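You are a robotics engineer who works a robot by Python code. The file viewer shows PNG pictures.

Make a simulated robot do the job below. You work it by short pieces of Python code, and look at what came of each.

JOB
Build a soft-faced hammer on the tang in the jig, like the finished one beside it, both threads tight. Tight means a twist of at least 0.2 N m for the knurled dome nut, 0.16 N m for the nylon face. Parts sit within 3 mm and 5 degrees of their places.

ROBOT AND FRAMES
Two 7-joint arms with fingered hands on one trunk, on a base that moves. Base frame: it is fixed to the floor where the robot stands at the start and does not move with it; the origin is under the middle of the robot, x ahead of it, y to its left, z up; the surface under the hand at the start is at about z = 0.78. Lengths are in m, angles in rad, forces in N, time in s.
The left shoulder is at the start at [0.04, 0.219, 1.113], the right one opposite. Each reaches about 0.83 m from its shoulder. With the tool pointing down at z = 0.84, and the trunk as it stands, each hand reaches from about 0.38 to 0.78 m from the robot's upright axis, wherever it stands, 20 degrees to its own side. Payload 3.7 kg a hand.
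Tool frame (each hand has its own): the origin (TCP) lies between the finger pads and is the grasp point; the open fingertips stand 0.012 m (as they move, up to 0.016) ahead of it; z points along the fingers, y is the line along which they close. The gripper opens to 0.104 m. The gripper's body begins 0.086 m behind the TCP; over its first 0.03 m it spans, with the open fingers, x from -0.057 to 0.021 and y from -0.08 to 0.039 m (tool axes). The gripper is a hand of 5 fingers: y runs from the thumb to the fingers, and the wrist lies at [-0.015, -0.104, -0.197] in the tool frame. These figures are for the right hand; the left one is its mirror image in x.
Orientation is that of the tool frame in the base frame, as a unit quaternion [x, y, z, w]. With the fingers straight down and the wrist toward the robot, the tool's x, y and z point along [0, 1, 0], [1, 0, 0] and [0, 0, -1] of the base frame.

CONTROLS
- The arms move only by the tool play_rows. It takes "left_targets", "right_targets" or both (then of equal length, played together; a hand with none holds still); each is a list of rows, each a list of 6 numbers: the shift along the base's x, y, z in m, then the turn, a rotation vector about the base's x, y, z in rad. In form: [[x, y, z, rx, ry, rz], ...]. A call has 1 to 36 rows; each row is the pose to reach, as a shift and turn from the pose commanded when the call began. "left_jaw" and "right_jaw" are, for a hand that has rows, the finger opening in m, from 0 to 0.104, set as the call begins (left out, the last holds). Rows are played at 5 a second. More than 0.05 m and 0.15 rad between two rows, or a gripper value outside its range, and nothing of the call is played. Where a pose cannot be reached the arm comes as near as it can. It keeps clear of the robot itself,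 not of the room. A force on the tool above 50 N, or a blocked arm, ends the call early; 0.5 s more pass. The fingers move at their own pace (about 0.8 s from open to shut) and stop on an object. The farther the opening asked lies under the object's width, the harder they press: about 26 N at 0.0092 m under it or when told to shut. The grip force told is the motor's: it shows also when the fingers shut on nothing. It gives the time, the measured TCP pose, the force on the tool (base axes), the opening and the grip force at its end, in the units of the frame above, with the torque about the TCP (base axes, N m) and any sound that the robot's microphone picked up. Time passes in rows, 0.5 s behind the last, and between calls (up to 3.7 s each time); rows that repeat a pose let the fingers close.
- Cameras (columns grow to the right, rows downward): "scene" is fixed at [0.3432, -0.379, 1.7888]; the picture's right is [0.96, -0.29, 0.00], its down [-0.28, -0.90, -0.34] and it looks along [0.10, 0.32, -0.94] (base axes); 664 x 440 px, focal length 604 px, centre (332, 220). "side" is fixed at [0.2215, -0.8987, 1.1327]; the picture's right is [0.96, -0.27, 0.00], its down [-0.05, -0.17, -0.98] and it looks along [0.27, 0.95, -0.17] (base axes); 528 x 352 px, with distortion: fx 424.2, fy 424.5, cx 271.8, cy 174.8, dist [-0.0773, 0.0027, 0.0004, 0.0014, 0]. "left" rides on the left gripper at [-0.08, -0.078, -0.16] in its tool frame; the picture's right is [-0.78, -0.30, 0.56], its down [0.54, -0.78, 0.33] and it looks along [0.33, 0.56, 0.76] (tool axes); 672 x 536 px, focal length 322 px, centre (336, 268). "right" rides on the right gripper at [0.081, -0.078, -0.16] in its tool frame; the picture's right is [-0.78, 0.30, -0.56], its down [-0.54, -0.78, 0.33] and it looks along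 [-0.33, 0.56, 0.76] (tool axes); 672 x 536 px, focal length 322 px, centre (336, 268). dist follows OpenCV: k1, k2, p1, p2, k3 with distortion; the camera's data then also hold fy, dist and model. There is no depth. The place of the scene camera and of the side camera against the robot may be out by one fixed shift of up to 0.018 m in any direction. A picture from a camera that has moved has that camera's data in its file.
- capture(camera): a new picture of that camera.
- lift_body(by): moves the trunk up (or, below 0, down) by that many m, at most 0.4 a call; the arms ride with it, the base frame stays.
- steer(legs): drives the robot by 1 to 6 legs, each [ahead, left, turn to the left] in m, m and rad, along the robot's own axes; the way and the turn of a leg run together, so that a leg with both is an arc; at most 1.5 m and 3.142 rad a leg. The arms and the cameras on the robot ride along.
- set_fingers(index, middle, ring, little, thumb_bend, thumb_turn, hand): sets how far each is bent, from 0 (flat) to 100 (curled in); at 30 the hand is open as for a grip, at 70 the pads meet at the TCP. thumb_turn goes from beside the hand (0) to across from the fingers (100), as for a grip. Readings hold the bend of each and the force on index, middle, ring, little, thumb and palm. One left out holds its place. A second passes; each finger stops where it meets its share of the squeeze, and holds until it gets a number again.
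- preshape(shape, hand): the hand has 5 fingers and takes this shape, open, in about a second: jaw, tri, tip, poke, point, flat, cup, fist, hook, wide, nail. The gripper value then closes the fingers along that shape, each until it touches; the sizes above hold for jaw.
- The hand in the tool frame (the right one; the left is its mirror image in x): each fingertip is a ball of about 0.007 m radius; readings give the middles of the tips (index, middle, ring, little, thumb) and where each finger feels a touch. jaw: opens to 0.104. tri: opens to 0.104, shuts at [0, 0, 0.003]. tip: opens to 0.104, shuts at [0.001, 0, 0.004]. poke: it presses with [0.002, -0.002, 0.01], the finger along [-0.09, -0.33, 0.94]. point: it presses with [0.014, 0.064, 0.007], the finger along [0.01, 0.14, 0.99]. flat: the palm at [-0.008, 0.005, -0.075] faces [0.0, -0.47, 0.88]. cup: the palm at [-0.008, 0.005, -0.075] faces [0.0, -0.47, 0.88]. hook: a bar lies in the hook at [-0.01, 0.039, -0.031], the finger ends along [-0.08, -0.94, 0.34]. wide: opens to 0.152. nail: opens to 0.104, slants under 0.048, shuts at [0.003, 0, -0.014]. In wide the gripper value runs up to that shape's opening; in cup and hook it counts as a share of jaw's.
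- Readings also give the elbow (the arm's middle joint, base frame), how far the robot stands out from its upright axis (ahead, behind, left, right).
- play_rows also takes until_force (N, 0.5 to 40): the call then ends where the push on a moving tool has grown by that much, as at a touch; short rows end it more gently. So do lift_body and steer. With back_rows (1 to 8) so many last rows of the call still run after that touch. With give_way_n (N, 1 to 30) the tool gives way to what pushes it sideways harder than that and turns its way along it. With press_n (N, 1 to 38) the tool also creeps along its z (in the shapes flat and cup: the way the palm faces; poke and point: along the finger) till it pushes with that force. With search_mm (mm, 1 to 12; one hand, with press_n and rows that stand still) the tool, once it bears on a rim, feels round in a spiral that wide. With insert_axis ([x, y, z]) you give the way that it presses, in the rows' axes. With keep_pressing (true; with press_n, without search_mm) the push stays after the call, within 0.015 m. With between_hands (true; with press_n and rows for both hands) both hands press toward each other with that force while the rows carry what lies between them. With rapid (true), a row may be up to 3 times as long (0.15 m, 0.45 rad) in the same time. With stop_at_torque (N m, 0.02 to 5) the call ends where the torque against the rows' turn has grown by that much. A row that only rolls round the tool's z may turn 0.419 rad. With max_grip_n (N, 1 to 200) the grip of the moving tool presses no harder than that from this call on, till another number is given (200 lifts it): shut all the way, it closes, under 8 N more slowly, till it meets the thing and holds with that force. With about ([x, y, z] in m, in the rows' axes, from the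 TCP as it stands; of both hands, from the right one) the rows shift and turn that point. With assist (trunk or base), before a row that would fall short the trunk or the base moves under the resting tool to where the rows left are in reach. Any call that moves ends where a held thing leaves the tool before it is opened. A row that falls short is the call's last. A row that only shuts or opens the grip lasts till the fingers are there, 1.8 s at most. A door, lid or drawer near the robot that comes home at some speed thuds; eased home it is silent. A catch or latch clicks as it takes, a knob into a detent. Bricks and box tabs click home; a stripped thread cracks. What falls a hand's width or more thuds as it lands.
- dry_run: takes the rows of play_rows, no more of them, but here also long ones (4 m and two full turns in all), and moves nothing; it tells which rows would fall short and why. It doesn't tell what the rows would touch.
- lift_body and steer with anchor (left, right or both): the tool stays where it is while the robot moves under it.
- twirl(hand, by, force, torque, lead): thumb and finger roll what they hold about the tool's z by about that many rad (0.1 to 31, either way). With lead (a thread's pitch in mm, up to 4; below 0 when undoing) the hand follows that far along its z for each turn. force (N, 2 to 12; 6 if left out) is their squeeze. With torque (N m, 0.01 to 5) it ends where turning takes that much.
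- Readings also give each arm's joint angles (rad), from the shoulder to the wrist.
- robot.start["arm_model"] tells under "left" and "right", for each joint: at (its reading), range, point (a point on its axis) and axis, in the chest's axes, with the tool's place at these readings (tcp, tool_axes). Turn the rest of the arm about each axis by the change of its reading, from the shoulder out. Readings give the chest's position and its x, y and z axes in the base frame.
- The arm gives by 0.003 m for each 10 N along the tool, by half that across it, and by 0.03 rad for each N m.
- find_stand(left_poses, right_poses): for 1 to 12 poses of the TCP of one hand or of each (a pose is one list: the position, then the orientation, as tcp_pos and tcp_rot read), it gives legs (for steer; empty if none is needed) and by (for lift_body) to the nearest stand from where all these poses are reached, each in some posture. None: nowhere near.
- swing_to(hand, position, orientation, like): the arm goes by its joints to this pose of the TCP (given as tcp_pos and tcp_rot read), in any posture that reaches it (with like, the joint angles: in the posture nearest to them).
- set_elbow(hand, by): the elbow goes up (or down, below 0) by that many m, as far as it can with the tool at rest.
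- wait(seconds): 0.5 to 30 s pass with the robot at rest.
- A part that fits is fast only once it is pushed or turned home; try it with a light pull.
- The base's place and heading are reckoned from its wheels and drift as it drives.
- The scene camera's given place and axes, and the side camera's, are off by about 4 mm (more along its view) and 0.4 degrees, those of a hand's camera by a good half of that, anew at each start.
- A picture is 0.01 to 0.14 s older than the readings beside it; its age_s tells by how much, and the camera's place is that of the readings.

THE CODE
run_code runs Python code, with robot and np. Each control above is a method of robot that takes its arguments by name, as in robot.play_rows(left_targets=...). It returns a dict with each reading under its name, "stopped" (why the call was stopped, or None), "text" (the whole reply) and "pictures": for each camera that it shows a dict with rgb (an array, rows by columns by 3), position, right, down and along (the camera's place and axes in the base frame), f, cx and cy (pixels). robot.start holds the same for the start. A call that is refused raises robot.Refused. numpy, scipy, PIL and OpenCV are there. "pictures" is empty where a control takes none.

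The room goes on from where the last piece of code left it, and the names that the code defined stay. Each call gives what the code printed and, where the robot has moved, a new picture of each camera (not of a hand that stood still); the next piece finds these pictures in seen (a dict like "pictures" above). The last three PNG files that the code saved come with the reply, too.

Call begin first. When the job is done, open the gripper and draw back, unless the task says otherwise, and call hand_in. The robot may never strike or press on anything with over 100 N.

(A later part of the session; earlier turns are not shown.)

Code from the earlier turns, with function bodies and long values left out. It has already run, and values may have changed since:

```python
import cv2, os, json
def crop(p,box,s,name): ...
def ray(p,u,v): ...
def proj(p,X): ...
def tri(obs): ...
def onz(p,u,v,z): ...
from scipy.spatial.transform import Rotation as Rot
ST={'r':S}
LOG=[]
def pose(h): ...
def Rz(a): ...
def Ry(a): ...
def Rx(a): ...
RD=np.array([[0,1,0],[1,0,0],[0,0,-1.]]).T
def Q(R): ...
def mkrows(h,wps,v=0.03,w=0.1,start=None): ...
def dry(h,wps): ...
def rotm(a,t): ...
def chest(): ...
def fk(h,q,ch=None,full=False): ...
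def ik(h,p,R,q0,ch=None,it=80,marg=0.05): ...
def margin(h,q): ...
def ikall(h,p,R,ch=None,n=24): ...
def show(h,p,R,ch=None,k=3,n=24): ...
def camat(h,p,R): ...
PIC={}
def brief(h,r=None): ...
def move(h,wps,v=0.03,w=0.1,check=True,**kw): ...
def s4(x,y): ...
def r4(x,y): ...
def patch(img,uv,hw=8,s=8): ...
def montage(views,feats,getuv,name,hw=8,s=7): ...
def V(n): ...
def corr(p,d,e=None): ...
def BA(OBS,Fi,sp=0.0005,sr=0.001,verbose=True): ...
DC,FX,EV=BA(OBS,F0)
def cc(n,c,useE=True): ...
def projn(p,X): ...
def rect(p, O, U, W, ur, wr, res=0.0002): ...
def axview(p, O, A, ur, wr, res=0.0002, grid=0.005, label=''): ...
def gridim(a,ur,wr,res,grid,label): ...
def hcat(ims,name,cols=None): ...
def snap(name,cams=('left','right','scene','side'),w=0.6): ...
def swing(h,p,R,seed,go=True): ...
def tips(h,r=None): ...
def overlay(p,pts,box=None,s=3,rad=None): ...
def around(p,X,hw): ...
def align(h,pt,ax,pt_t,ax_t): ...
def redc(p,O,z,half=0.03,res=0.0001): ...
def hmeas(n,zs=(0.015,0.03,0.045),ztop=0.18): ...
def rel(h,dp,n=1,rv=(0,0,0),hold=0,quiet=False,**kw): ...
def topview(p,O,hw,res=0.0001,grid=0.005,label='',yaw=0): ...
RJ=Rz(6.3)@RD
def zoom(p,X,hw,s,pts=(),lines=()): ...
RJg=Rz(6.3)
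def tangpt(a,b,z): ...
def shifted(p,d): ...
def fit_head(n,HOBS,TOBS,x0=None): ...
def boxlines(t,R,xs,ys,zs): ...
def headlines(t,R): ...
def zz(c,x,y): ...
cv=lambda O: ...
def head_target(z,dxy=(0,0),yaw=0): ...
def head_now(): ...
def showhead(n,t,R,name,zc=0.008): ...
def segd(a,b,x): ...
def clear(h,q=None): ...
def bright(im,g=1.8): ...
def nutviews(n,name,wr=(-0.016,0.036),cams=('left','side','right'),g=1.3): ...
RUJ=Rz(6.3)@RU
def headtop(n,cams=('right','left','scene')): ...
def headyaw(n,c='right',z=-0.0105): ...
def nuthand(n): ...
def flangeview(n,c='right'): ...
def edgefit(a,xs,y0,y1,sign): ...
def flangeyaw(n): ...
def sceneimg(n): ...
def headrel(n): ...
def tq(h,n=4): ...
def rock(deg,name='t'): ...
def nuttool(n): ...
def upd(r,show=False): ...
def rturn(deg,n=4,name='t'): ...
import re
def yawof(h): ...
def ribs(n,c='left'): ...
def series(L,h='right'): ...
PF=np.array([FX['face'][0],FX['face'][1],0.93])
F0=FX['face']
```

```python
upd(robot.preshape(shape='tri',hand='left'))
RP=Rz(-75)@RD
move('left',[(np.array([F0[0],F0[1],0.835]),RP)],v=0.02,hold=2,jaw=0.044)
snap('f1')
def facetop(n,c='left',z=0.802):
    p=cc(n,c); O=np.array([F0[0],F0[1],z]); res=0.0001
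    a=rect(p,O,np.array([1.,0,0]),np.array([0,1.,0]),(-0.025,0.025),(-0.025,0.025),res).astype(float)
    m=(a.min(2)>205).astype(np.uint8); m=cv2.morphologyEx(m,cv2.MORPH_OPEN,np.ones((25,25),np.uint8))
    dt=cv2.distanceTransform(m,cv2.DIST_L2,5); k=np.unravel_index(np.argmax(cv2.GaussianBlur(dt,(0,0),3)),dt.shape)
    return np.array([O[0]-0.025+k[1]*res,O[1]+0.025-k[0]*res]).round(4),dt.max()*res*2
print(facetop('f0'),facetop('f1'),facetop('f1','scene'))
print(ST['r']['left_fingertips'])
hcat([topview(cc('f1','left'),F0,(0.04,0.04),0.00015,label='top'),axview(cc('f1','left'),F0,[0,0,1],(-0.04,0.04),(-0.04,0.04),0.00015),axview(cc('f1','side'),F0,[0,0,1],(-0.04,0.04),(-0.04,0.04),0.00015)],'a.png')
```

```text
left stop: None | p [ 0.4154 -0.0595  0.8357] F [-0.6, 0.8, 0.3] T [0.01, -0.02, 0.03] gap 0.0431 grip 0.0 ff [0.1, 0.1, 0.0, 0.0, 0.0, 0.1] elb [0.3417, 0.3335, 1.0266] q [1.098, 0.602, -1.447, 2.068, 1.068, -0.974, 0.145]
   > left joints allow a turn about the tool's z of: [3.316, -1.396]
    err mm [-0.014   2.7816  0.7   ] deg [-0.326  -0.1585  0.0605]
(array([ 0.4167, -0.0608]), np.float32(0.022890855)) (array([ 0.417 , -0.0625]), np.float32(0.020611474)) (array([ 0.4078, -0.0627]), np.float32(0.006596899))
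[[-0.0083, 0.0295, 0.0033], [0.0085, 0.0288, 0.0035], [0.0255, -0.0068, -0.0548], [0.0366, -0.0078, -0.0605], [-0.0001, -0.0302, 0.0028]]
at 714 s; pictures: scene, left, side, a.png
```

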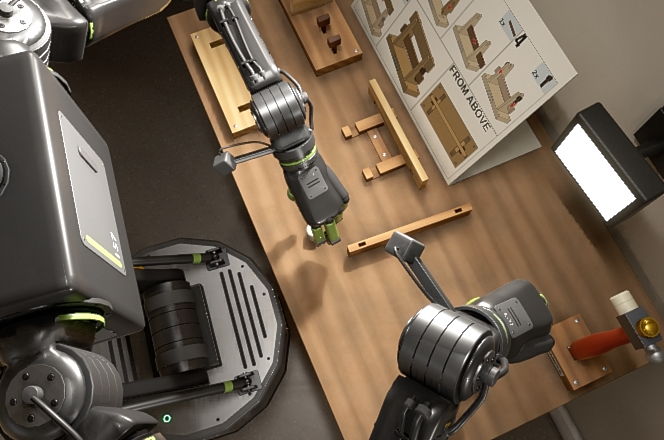

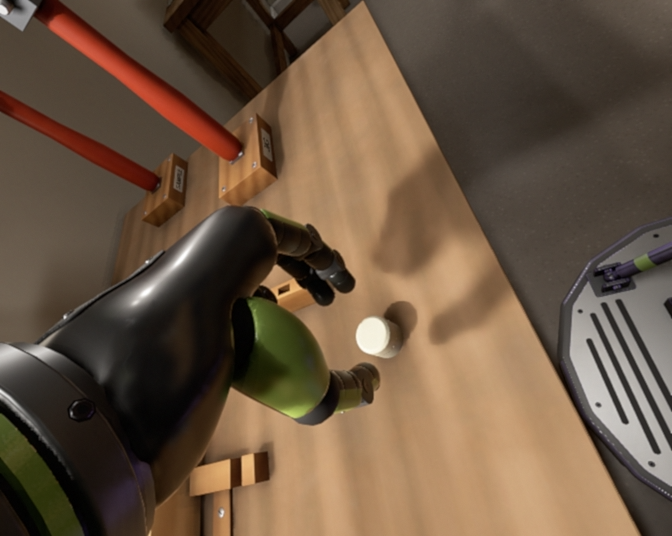

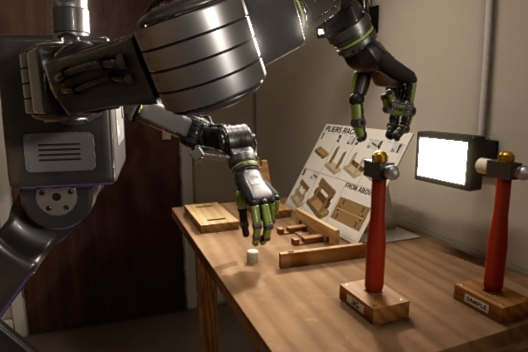

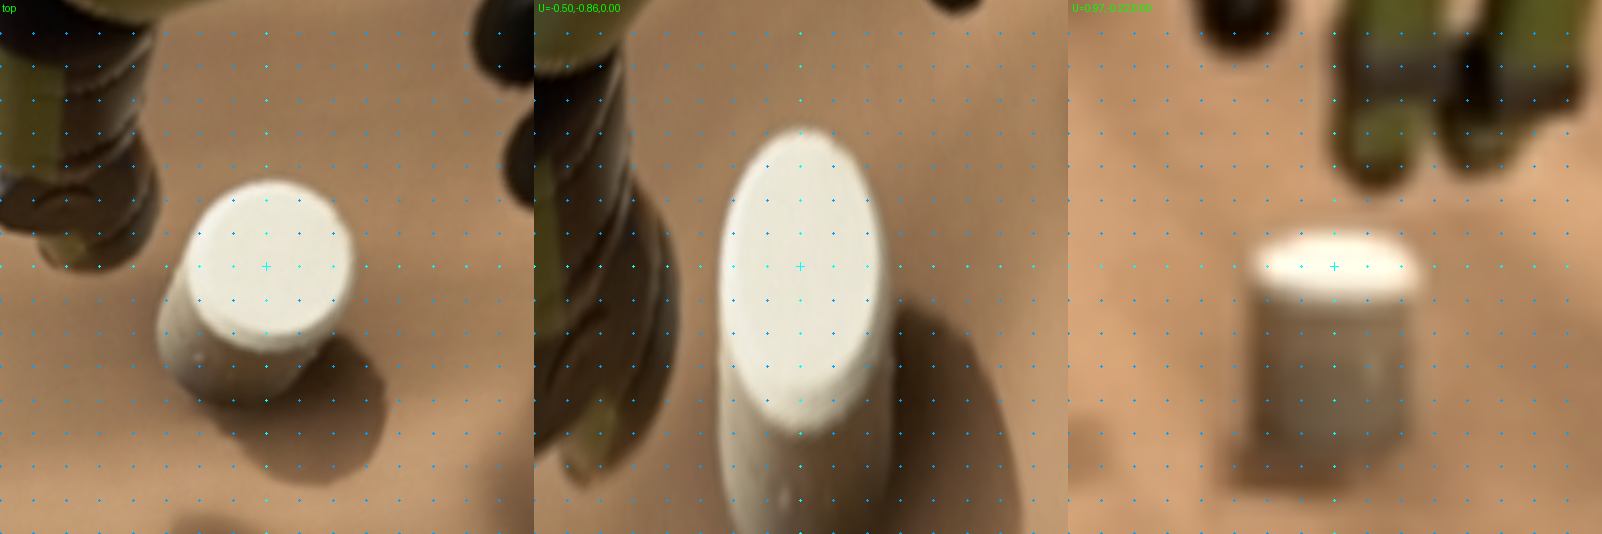

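```python
move('left',[(np.array([0.4162,-0.0622,0.812]),RP)],v=0.01,hold=2,until_force=3)
move('left',[(np.array([0.4162,-0.0622,0.7965]),RP)],v=0.005,hold=2,until_force=3)
snap('f2')
def intool(n,h='left',z=0.0,hw=(0.035,0.04),cam=None,res=0.00015):
    s=PIC[n]['state']; p=np.array(s[h+'_tcp_pos']); R=Rot.from_quat(s[h+'_tcp_rot']).as_matrix()
    O=p+R@np.array([0,0,z]); U=-R[:,0]; W=R[:,1]
    return gridim(rect(cc(n,cam or h),O,U,W,(-hw[0],hw[0]),(-hw[1],hw[1]),res),(-hw[0],hw[0]),(-hw[1],hw[1]),res,0.005,n+' z=%.3f (right=-x, up=+y)'%z)
print(facetop('f2'),pose('left')[0])
hcat([bright(intool('f2',z=-0.0055),1.2),bright(intool('f2',z=0.0035),1.2),axview(cc('f2','side'),F0,[0,0,1],(-0.04,0.04),(-0.04,0.04),0.00015)],'a.png')
```

```text
left stop: None | p [ 0.4173 -0.064   0.8096] F [0.1, -0.1, -0.5] T [-0.03, 0.04, 0.03] gap 0.044 grip 0.0 ff [0.0, 0.0, 0.0, 0.1, 0.0, 0.1] elb [0.3408, 0.3301, 1.0202] q [1.07, 0.583, -1.492, 2.014, 1.033, -0.923, 0.124]
   > left joints allow a turn about the tool's z of: [3.316, -1.571]
    err mm [ 1.1 -1.8 -2.4] deg [-0.1136 -0.015  -0.1816]
left stop: None | p [ 0.4147 -0.0628  0.7972] F [-0.7, 0.3, 0.8] T [0.0, 0.02, -0.01] gap 0.044 grip 0.1 ff [0.0, 0.0, 0.0, 0.0, 0.1, 0.1] elb [0.3353, 0.3292, 1.0115] q [1.045, 0.586, -1.503, 2.002, 1.011, -0.902, 0.115]
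   > left joints allow a turn about the tool's z of: [3.316, -1.571]
    err mm [-1.5 -0.6  0.7] deg [-0.2271 -0.0299 -0.1816]
(array([ 0.4178, -0.0589]), np.float32(0.016178295)) [ 0.4146 -0.0627  0.7973]
at 718 s; pictures: scene, left, side, a.png
```

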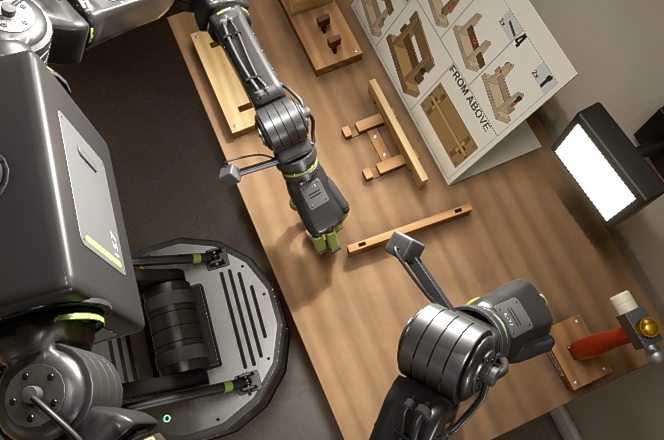

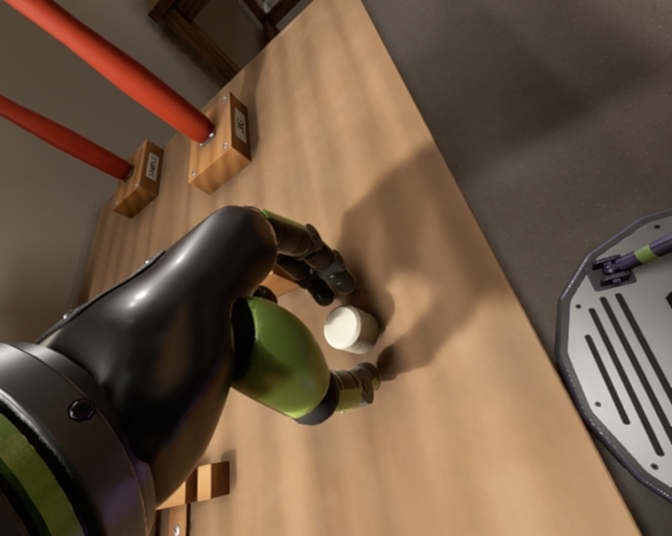

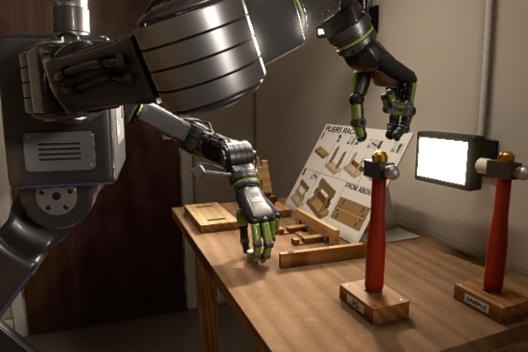

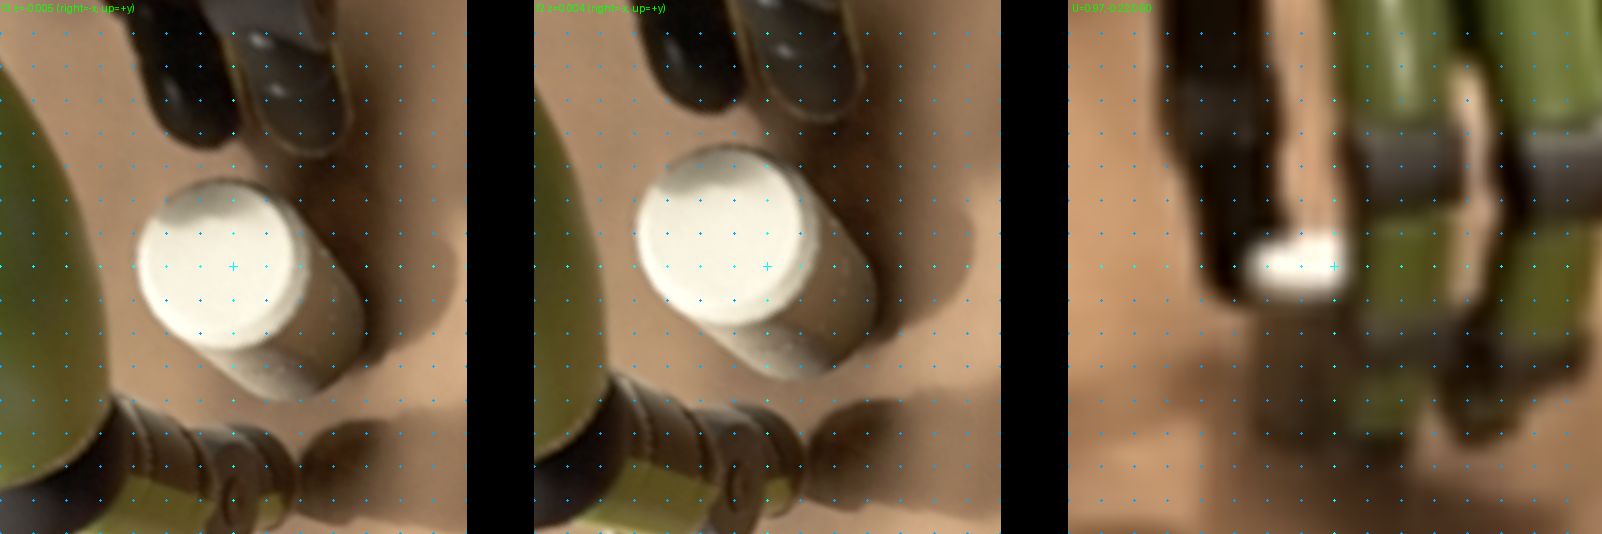

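```python
rel('left',[0.001,0.0003,-0.0005],1,hold=2,quiet=True)
rel('left',[0,0,0],1,hold=8,left_jaw=0.0,max_grip_n=8)
print(ST['r']['left_fingertips'],ST['r'].get('left_touch'))
snap('f3')
rel('left',[0,0,0.03],5,hold=1)
print(ST['r']['left_fingertips'],ST['r'].get('left_touch'))
snap('f4')
hcat([bright(intool('f3',z=-0.0055),1.2),bright(intool('f4',z=-0.0055),1.2),axview(cc('f4','side'),F0+[0,0,0.03],[0,0,1],(-0.04,0.04),(-0.04,0.04),0.00015)],'a.png')
```

```text
left stop: None | p [ 0.4153 -0.0628  0.7981] F [0.0, 0.4, 1.7] T [-0.01, 0.01, 0.02] gap 0.0138 grip 5.9 ff [4.6, 2.5, 0.0, 0.0, 7.1, 0.1] elb [0.3358, 0.328, 1.0131] q [1.045, 0.583, -1.501, 1.997, 1.014, -0.902, 0.113]
   > left joints allow a turn about the tool's z of: [3.316, -1.571]
[[-0.0084, 0.0153, 0.005], [0.009, 0.0158, 0.0039], [0.0253, -0.005, -0.0646], [0.0353, -0.0056, -0.0703], [-0.0012, -0.0177, 0.0041]] [[-0.0072, 0.0107, 0.0051], [0.0058, 0.0108, 0.0032], None, None, [0.0, -0.0133, 0.0033]]
left stop: None | p [ 0.4152 -0.0616  0.826 ] F [0.6, 0.2, 0.6] T [0.03, 0.03, 0.01] gap 0.0138 grip 5.7 ff [4.5, 2.5, 0.0, 0.1, 7.0, 0.0] elb [0.3406, 0.3312, 1.0248] q [1.093, 0.595, -1.47, 2.047, 1.063, -0.955, 0.136]
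   > left joints allow a turn about the tool's z of: [3.316, -1.396]
[[-0.0088, 0.0155, 0.0049], [0.009, 0.0158, 0.0039], [0.0253, -0.005, -0.0646], [0.0353, -0.0056, -0.0703], [-0.0012, -0.0177, 0.0041]] [[-0.0065, 0.011, 0.0051], [0.0059, 0.0109, 0.0043], None, None, [0.0005, -0.0124, 0.0034]]
at 724 s; pictures: scene, left, side, a.png
```

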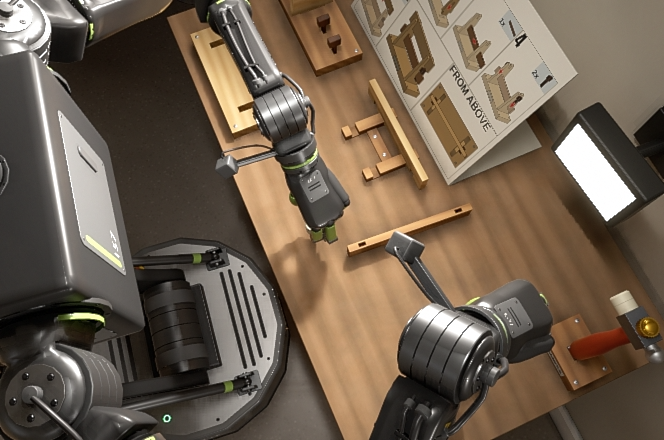

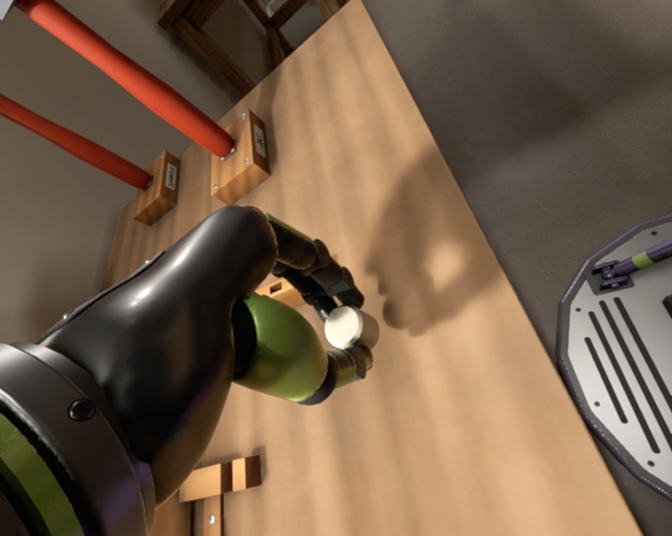

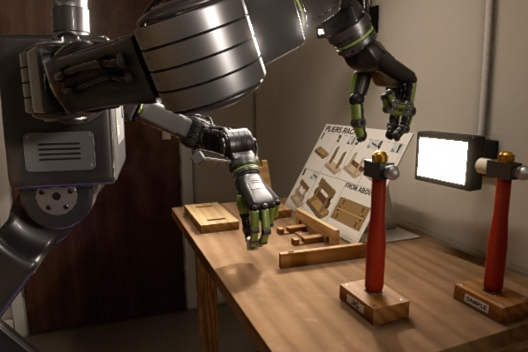

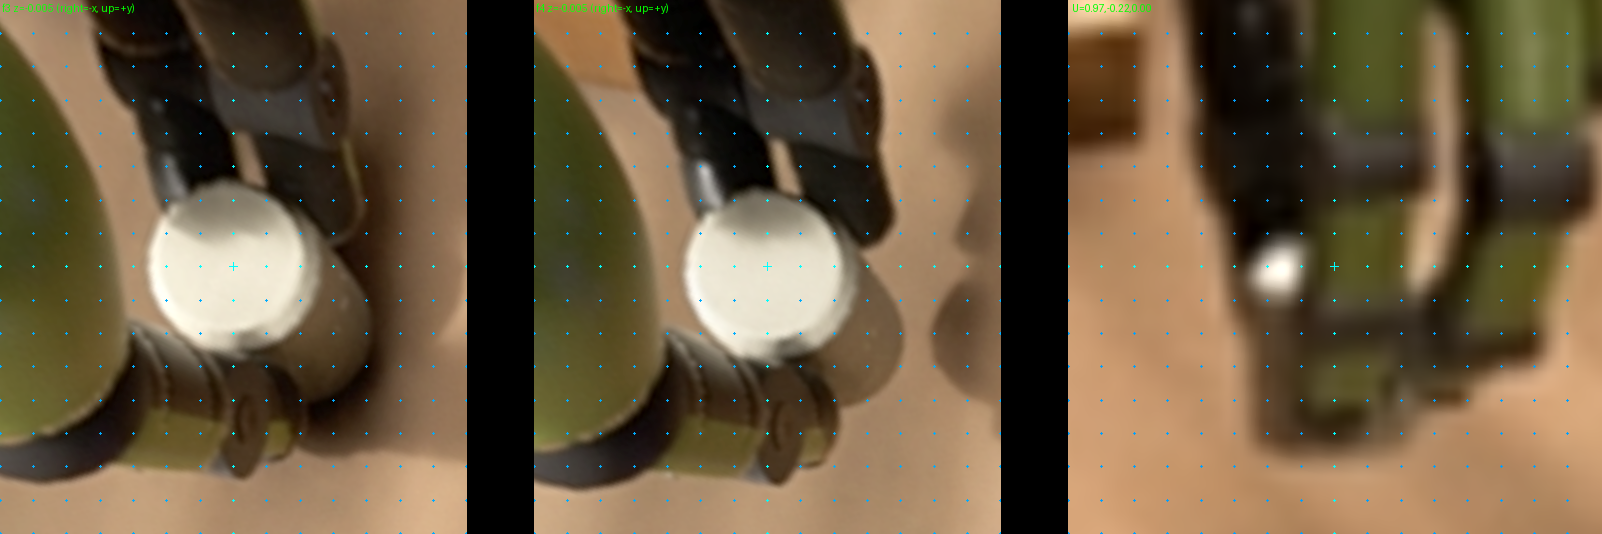

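```python
move('left',[(np.array([0.4154,-0.0623,0.95]),RP)],v=0.02,hold=1)
try:
    swing('left',[0.51,-0.185,1.03],RUJ,[1.47,0.405,-1.934,2.025,-0.538,-0.908,-2.731],go=True)
except robot.Refused as e: print('refused',e)
snap('f5')
print(ST['r']['left_fingertips'],ST['r'].get('left_touch'))
p,R=pose('left'); C=p+R@np.array([0,0,0.019])
hcat([bright(intool('f4',z=-0.0055),1.2),bright(intool('f5',z=-0.0055),1.2),zoom(cc('f5','side'),C,22,12,pts=[C])],'a.png')
```

```text
left stop: None | p [ 0.4146 -0.0638  0.9514] F [0.0, 0.1, -1.2] T [0.0, 0.0, 0.01] gap 0.0145 grip 7.9 ff [6.1, 2.1, 0.1, 0.0, 8.3, 0.1] elb [0.3681, 0.3235, 1.086] q [1.326, 0.571, -1.299, 2.138, 1.328, -1.171, 0.232]
   > left joints allow a turn about the tool's z of: [3.316, -2.793]
    err mm [-0.8 -1.5  1.4] deg [0.311  0.2722 0.1741]
goal q [ 1.47  0.39 -1.94  2.01 -0.53 -0.91 -2.73] 0.00010529425242228269
   0.0 [ 0.414 -0.06   0.953] x [ 0.97  0.26 -0.  ] z [-0.    0.01 -1.  ] elb [0.37 0.33 1.09] wr [0.4  0.04 1.15]
   0.17 [ 0.484 -0.056  0.94 ] x [ 0.84 -0.14  0.52] z [ 0.53  0.08 -0.84] elb [0.37 0.32 1.09] wr [0.4  0.03 1.13]
   0.33 [ 0.543 -0.062  0.957] x [ 0.35 -0.57  0.74] z [ 0.9  -0.01 -0.44] elb [0.38 0.31 1.09] wr [0.4  0.02 1.11]
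   0.5 [ 0.577 -0.083  0.991] x [-0.25 -0.83  0.5 ] z [ 0.96 -0.27  0.02] elb [0.38 0.3  1.1 ] wr [0.4  0.01 1.08]
   0.67 [ 0.577 -0.116  1.024] x [-0.61 -0.79 -0.11] z [ 0.73 -0.61  0.31] elb [0.39 0.29 1.1 ] wr [0.39 0.   1.06]
   0.83 [ 0.55  -0.154  1.039] x [-0.51 -0.45 -0.73] z [ 0.37 -0.88  0.28] elb [0.39 0.29 1.11] wr [ 0.39 -0.    1.04]
   1.0 [ 0.51  -0.185  1.03 ] x [ 0. -0. -1.] z [ 0.11 -0.99  0.  ] elb [0.4  0.28 1.11] wr [ 0.38 -0.    1.01]
refused it found no way there; nothing moved
[[-0.0099, 0.0152, 0.0065], [0.0092, 0.0151, 0.0044], [0.0253, -0.0051, -0.0661], [0.0366, -0.0046, -0.0709], [-0.0005, -0.0166, 0.0035]] [[-0.0078, 0.0107, 0.0042], [0.0059, 0.0112, 0.004], None, None, [0.0002, -0.0121, 0.0034]]
at 726 s; pictures: scene, left, side, a.png
```

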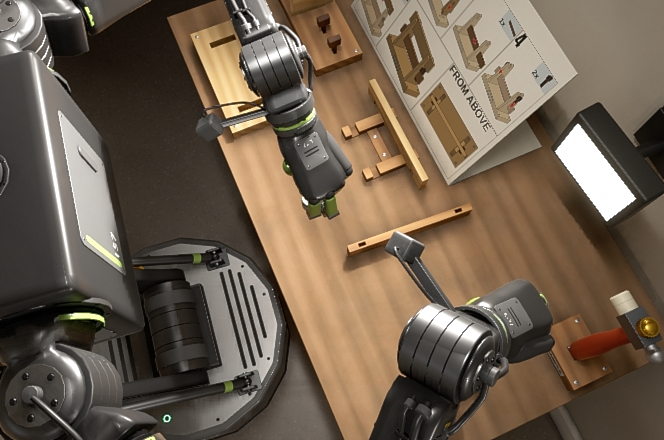

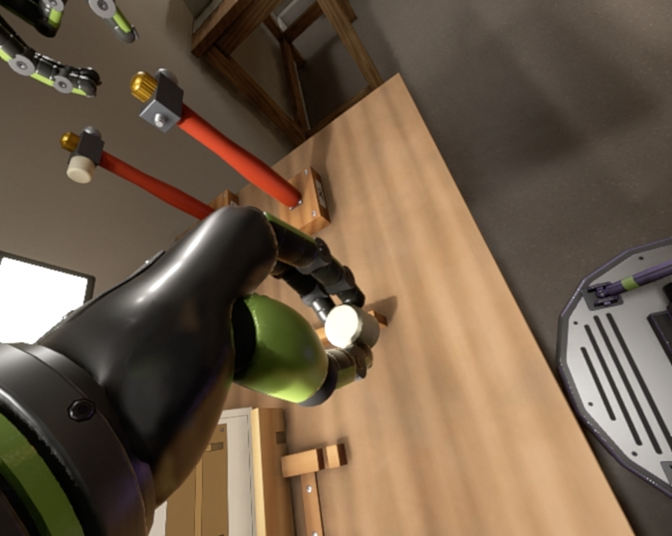

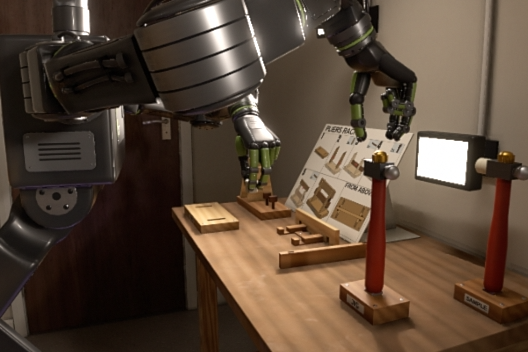

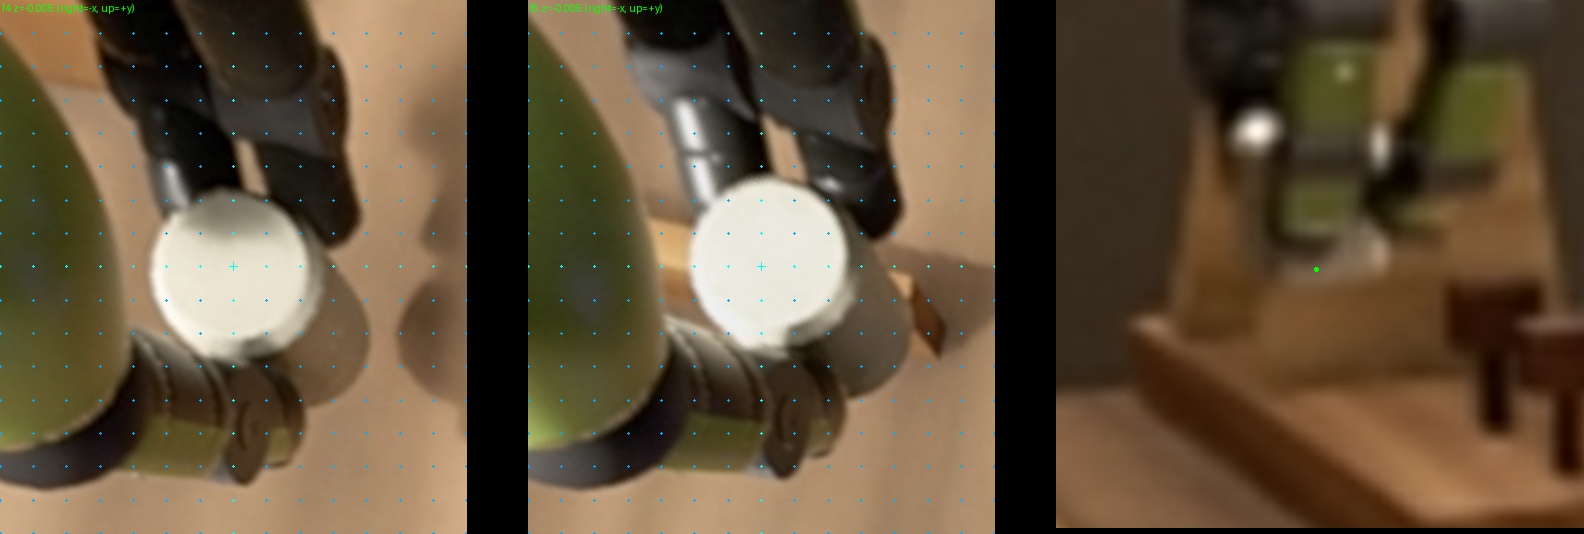

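```python
q0=np.array(ST['r']['left_joint angles']); q1,e=ik('left',np.array([0.51,-0.185,1.03]),RUJ,[1.47,0.405,-1.934,2.025,-0.538,-0.908,-2.731])
wps=[fk('left',q0+(q1-q0)*t) for t in np.linspace(0,1,31)[1:]]
rows=mkrows('left',wps,v=0.045,w=0.145); print(len(rows))
print(robot.dry_run(left_targets=rows)['text'])
```

```text
50
Traceback (most recent call last):
  File "code122", line 4, in <module>
    print(robot.dry_run(left_targets=rows)['text'])
          ~~~~~~~~~~~~~^^^^^^^^^^^^^^^^^^^
Refused: the rows must be a list of 1 to 36 entries
at 726 s; pictures: none, as the robot has not moved
```

```python
wps=[fk('left',q0+(q1-q0)*t) for t in np.linspace(0,1,45)[1:]]
move('left',wps[:22],v=0.045,w=0.145)
print(ST['r']['left_fingertips'],ST['r'].get('left_touch'))
move('left',wps[22:],v=0.045,w=0.145,hold=2)
snap('f6')
print(ST['r']['left_fingertips'],ST['r'].get('left_touch'))
p,R=pose('left'); C=p+R@np.array([0,0,0.019])
hcat([bright(intool('f5',z=-0.0055),1.2),bright(intool('f6',z=-0.0055),1.2),zoom(cc('f6','side'),C,22,12,pts=[C])],'a.png')
```

```text
left stop: None | p [ 0.5784 -0.0799  0.9911] F [0.1, -0.3, 0.5] T [0.01, -0.03, 0.0] gap 0.014 grip 8.3 ff [7.6, 4.0, 0.0, 0.0, 9.4, 0.0] elb [0.3877, 0.3002, 1.146] q [1.59, 0.478, -1.805, 2.091, 0.401, -0.965, -1.07]
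   > left joints allow a turn about the tool's z of: [1.92, -2.443]
    err mm [1.985  3.2611 0.225 ] deg [0.0277 0.1838 0.0352]
[[-0.0097, 0.0159, 0.0055], [0.0079, 0.0154, 0.0041], [0.0253, -0.0051, -0.0661], [0.0366, -0.0046, -0.0709], [0.0, -0.0184, 0.0032]] [[-0.007, 0.0107, 0.0051], [0.006, 0.011, 0.0034], None, None, [-0.0001, -0.0124, 0.0041]]
left stop: None | p [ 0.5092 -0.1865  1.0287] F [-0.2, -0.6, -0.3] T [0.01, 0.03, 0.01] gap 0.013 grip 8.3 ff [7.2, 3.7, 0.0, 0.0, 9.0, 0.0] elb [0.4067, 0.2277, 1.199] q [1.768, 0.236, -2.26, 2.028, -0.532, -1.087, -2.379]
   > left joints allow a turn about the tool's z of: [1.571, -6.283]
    err mm [-0.7501 -1.5732 -1.3114] deg [ 0.1804 -0.0432 -0.0438]
[[-0.009, 0.0161, 0.0047], [0.0079, 0.0154, 0.0041], [0.0253, -0.0051, -0.0661], [0.0366, -0.0046, -0.0709], [0.0002, -0.0176, 0.004]] [[-0.0074, 0.0113, 0.0052], [0.0064, 0.0106, 0.0041], None, None, [0.0001, -0.0129, 0.0038]]
at 737 s; pictures: scene, left, side, a.png
```

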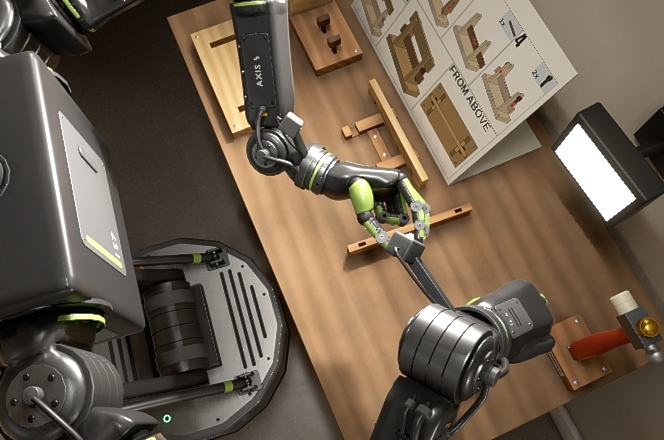

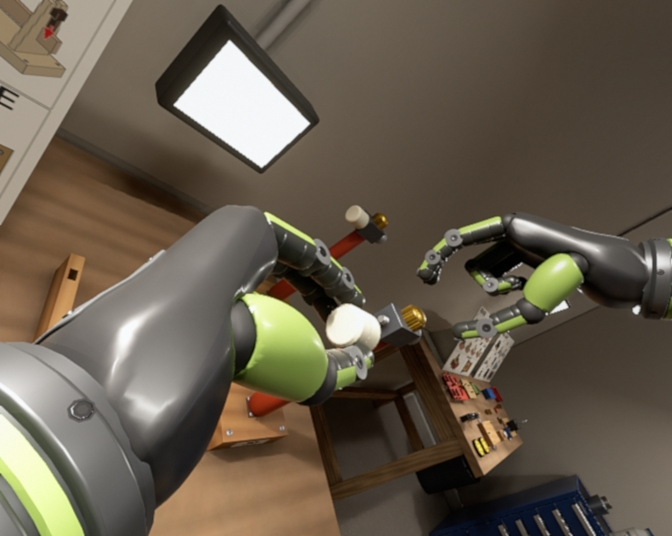

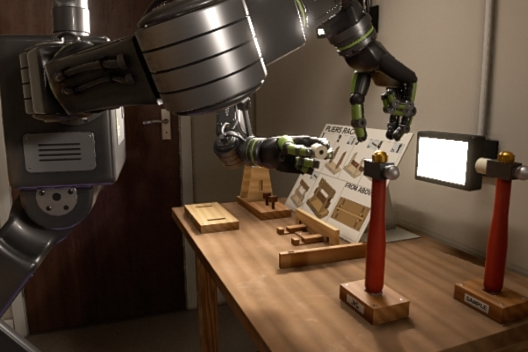

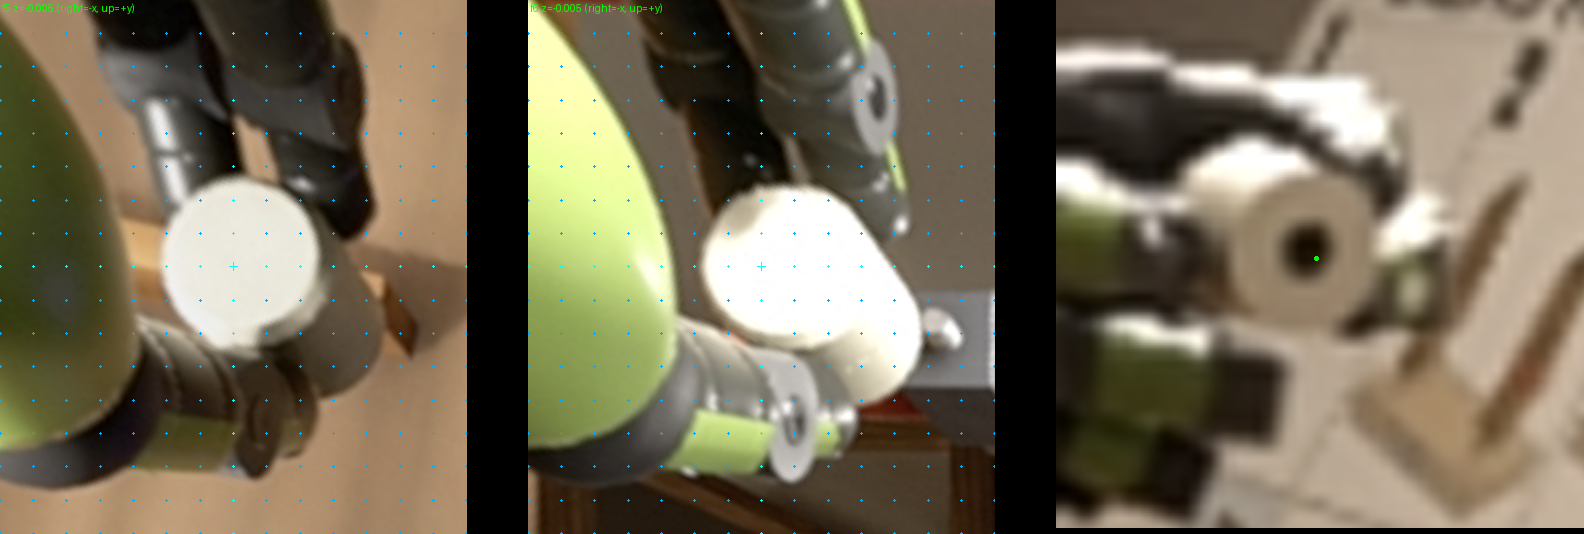

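```python
move('right',[(tangpt(0,-4,20),RJ)],v=0.01,hold=2,jaw=0.05)
move('right',[(tangpt(0,-4,-19),RJ)],v=0.005,hold=2,until_force=2)
snap('g0'); print(headyaw('g0'))
def headhand(n):
    return [bright(topview(cc(n,'right'),tangpt(0,0,-23),(0.06,0.045),0.0002,yaw=6.3,label=n),1.3),bright(axview(cc(n,'side'),tangpt(0,0,-15),[0,0,1],(-0.06,0.06),(-0.045,0.045),0.0002),1.3),bright(axview(cc(n,'left'),tangpt(0,0,-15),[0,0,1],(-0.06,0.06),(-0.045,0.045),0.0002),1.3)]
hcat(headhand('g0'),'a.png',3)
```

```text
right stop: None | p [ 0.562  -0.3267  1.0562] F [0.2, 0.2, 0.1] T [-0.01, -0.03, 0.0] gap 0.0486 grip 0.1 ff [0.0, 0.0, 0.1, 0.0, 0.0, 0.0] elb [0.2588, -0.5444, 1.1566] q [1.583, 1.107, -1.227, 1.918, 1.281, -1.401, 0.693]
   > right joints allow a turn about the tool's z of: [2.793, -2.618]
    err mm [ 0.3611 -1.0242 -0.5   ] deg [ 0.2472 -0.0676  0.0237]
right stop: None | p [ 0.5616 -0.3267  1.0183] F [-0.5, 0.5, 0.0] T [-0.01, 0.01, -0.02] gap 0.0489 grip 0.1 ff [0.0, 0.0, 0.0, 0.0, 0.0, 0.0] elb [0.2523, -0.5452, 1.1433] q [1.499, 1.131, -1.251, 1.957, 1.215, -1.323, 0.723]
   > right joints allow a turn about the tool's z of: [2.793, -3.142]
    err mm [-0.0389 -1.0242  0.6   ] deg [ 0.0854 -0.0765  0.0237]
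(np.float64(-1.7), -26.6, np.float64(99.7))
at 741 s; pictures: scene, right, side, a.png
```

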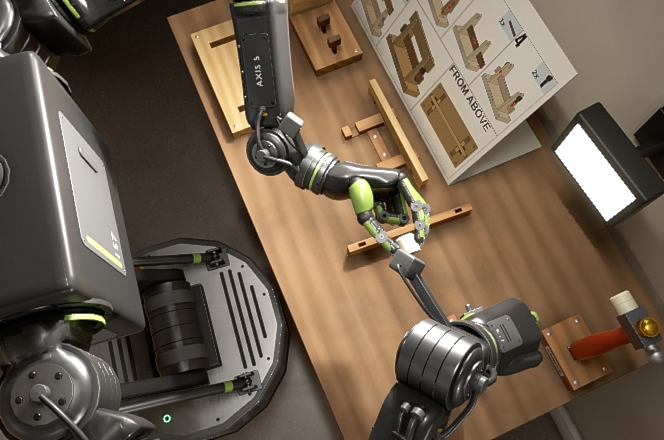

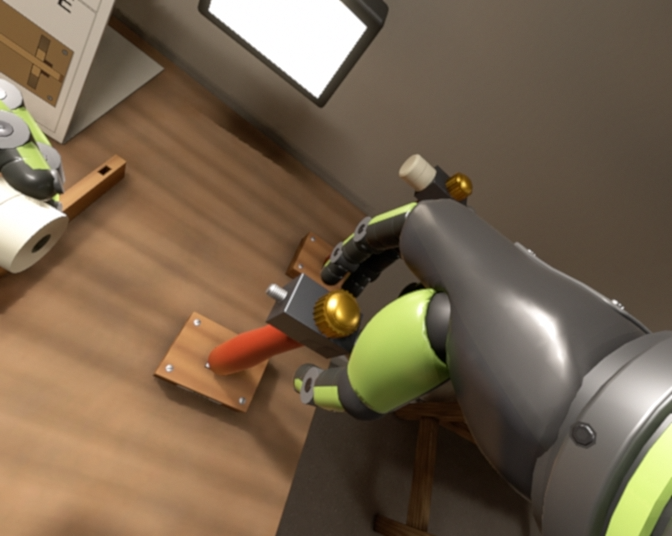

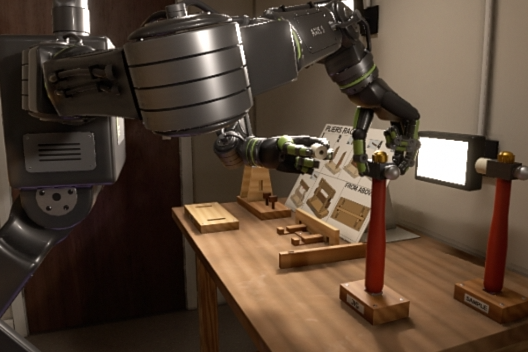

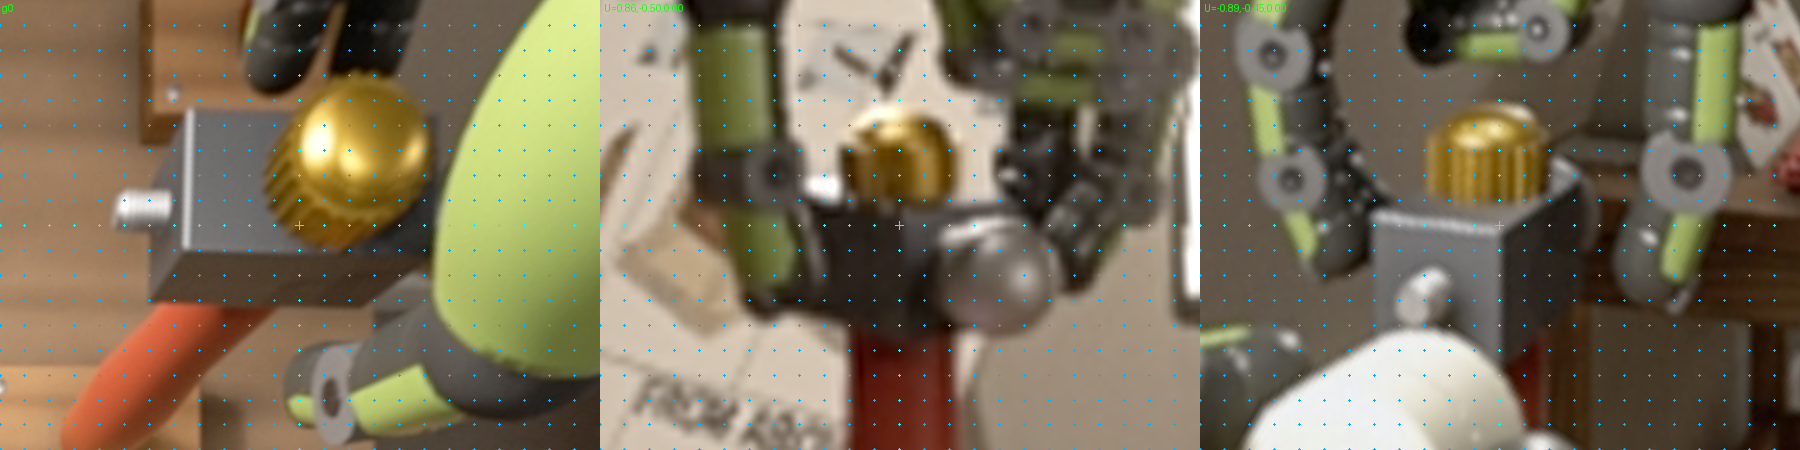

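```python
rel('right',[0,0,0],1,hold=8,right_jaw=0.0,max_grip_n=14)
print(ST['r']['right_fingertips'],ST['r'].get('right_touch'))
print(tq('right',3))
snap('g1'); print(headyaw('g1'))
move('left',[(tangpt(0,110,-23),RUJ),(tangpt(0,37+19+15,-23),RUJ)],v=0.012,hold=2,until_force=2)
snap('g2'); print(headyaw('g2'))
hcat(headhand('g1')+headhand('g2'),'a.png',3)
```

```text
right stop: None | p [ 0.5618 -0.3266  1.0182] F [1.0, -0.1, -0.9] T [0.0, 0.01, -0.01] gap 0.021 grip 14.0 ff [7.1, 6.3, 0.0, 0.0, 13.2, 0.1] elb [0.2496, -0.5447, 1.145] q [1.499, 1.131, -1.251, 1.958, 1.215, -1.321, 0.724]
   > right joints allow a turn about the tool's z of: [2.793, -3.142]
[[0.0078, 0.0176, 0.0038], [-0.0093, 0.0169, 0.0042], [-0.025, -0.0034, -0.0662], [-0.0373, -0.0065, -0.0704], [-0.0001, -0.0194, 0.0027]] [[0.0084, 0.0128, 0.003], [-0.0087, 0.0117, 0.0042], None, None, [-0.0004, -0.0128, 0.0034]]
(array([ 0.02  , -0.01  ,  0.0133]), array([0.56  , 0.3033, 0.1933]))
(np.float64(-2.2), -26.1, np.float64(100.2))
left stop: None | p [ 0.5547 -0.251   1.0115] F [-0.2, -0.2, 0.1] T [0.01, -0.01, -0.01] gap 0.0127 grip 7.6 ff [6.9, 1.9, 0.1, 0.1, 8.7, 0.0] elb [0.4143, 0.1861, 1.1472] q [1.613, 0.101, -2.115, 1.71, -0.51, -0.923, -2.449]
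   > left joints allow a turn about the tool's z of: [2.094, -6.283]
    err mm [ 1.2911  0.1288 -2.2   ] deg [ 0.4826 -0.4323  0.0025]
(np.float64(-0.5), -26.2, np.float64(99.5))
at 751 s; pictures: scene, right, left, side, a.png
```

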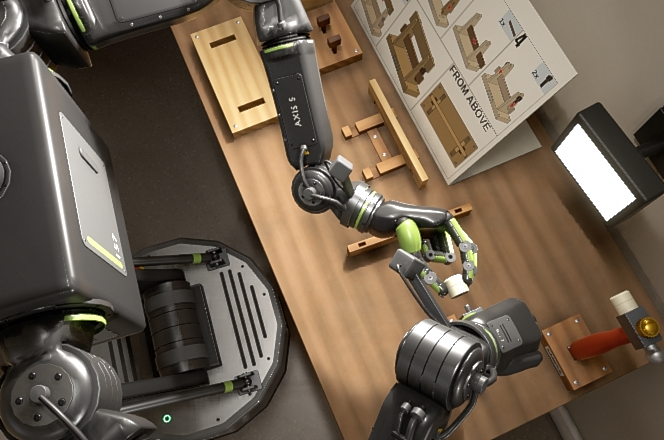

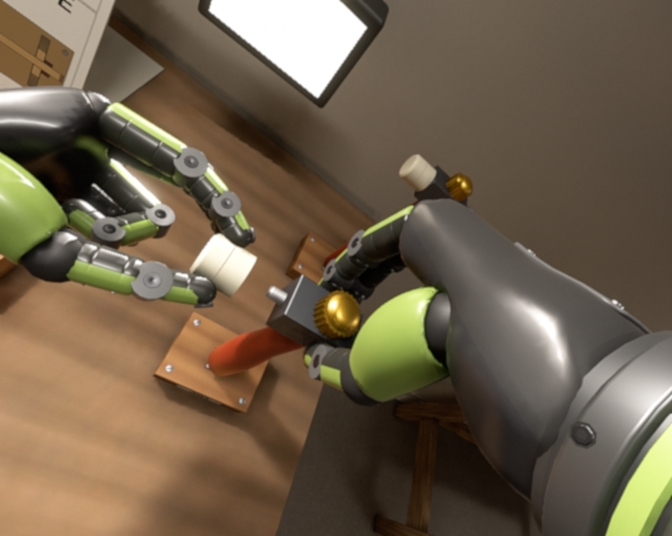

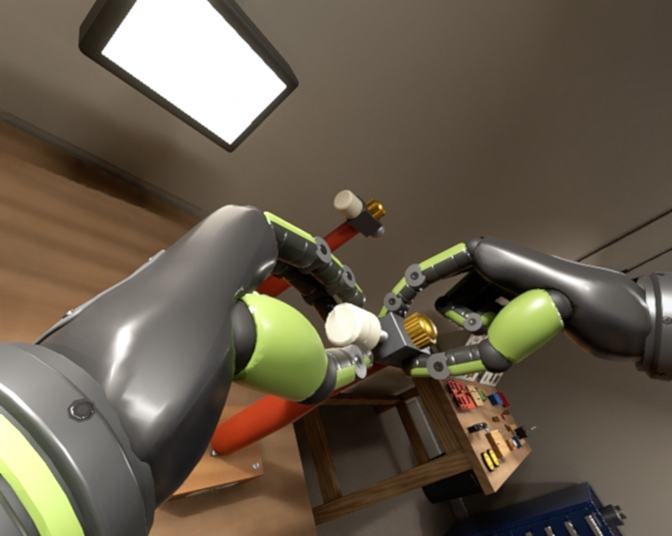

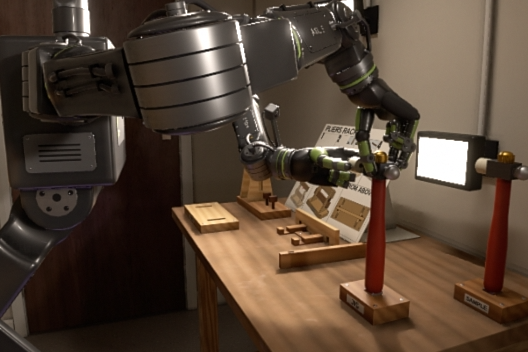

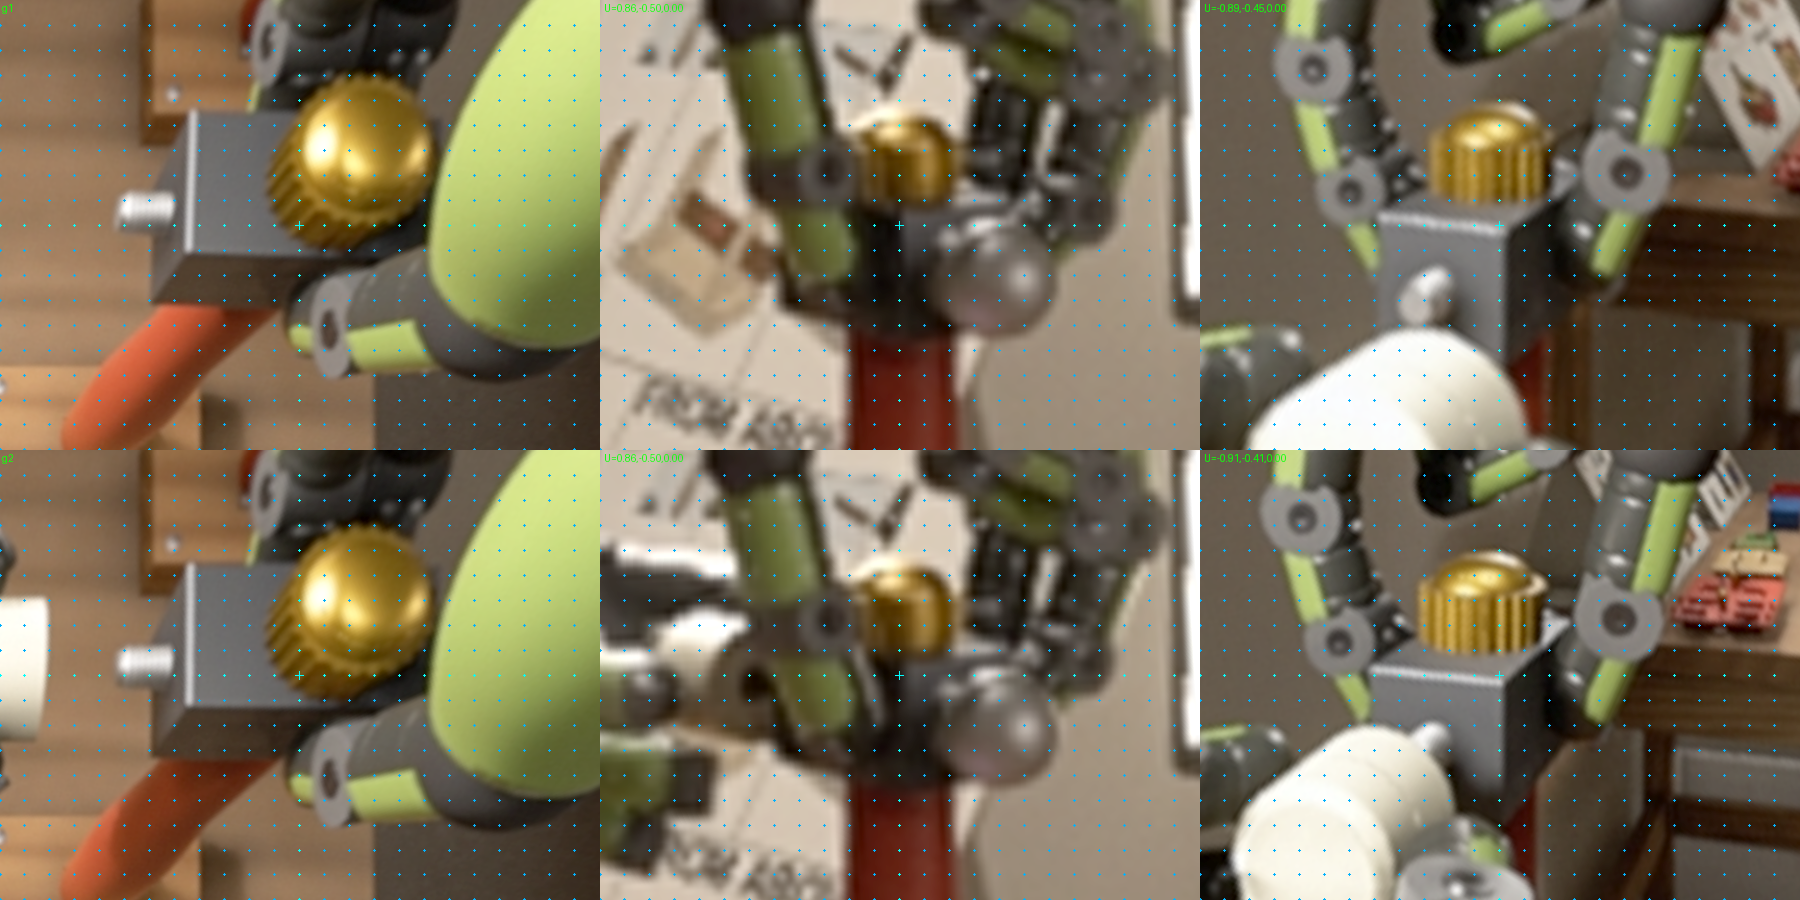

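```python
AY=RJg@np.array([0,1.,0])
def studview(n,cams=('right','left','scene','side'),O=None,res=0.0001,wr=(-0.02,0.05),g=1.0):
    O=tangpt(0,37,-23) if O is None else O
    return [bright(axview(cc(n,c),O,AY,(-0.023,0.023),wr,res,label=n+' '+c),g) for c in cams]
hcat(studview('g2'),'a.png')
```

```text
at 751 s; pictures: a.png
```

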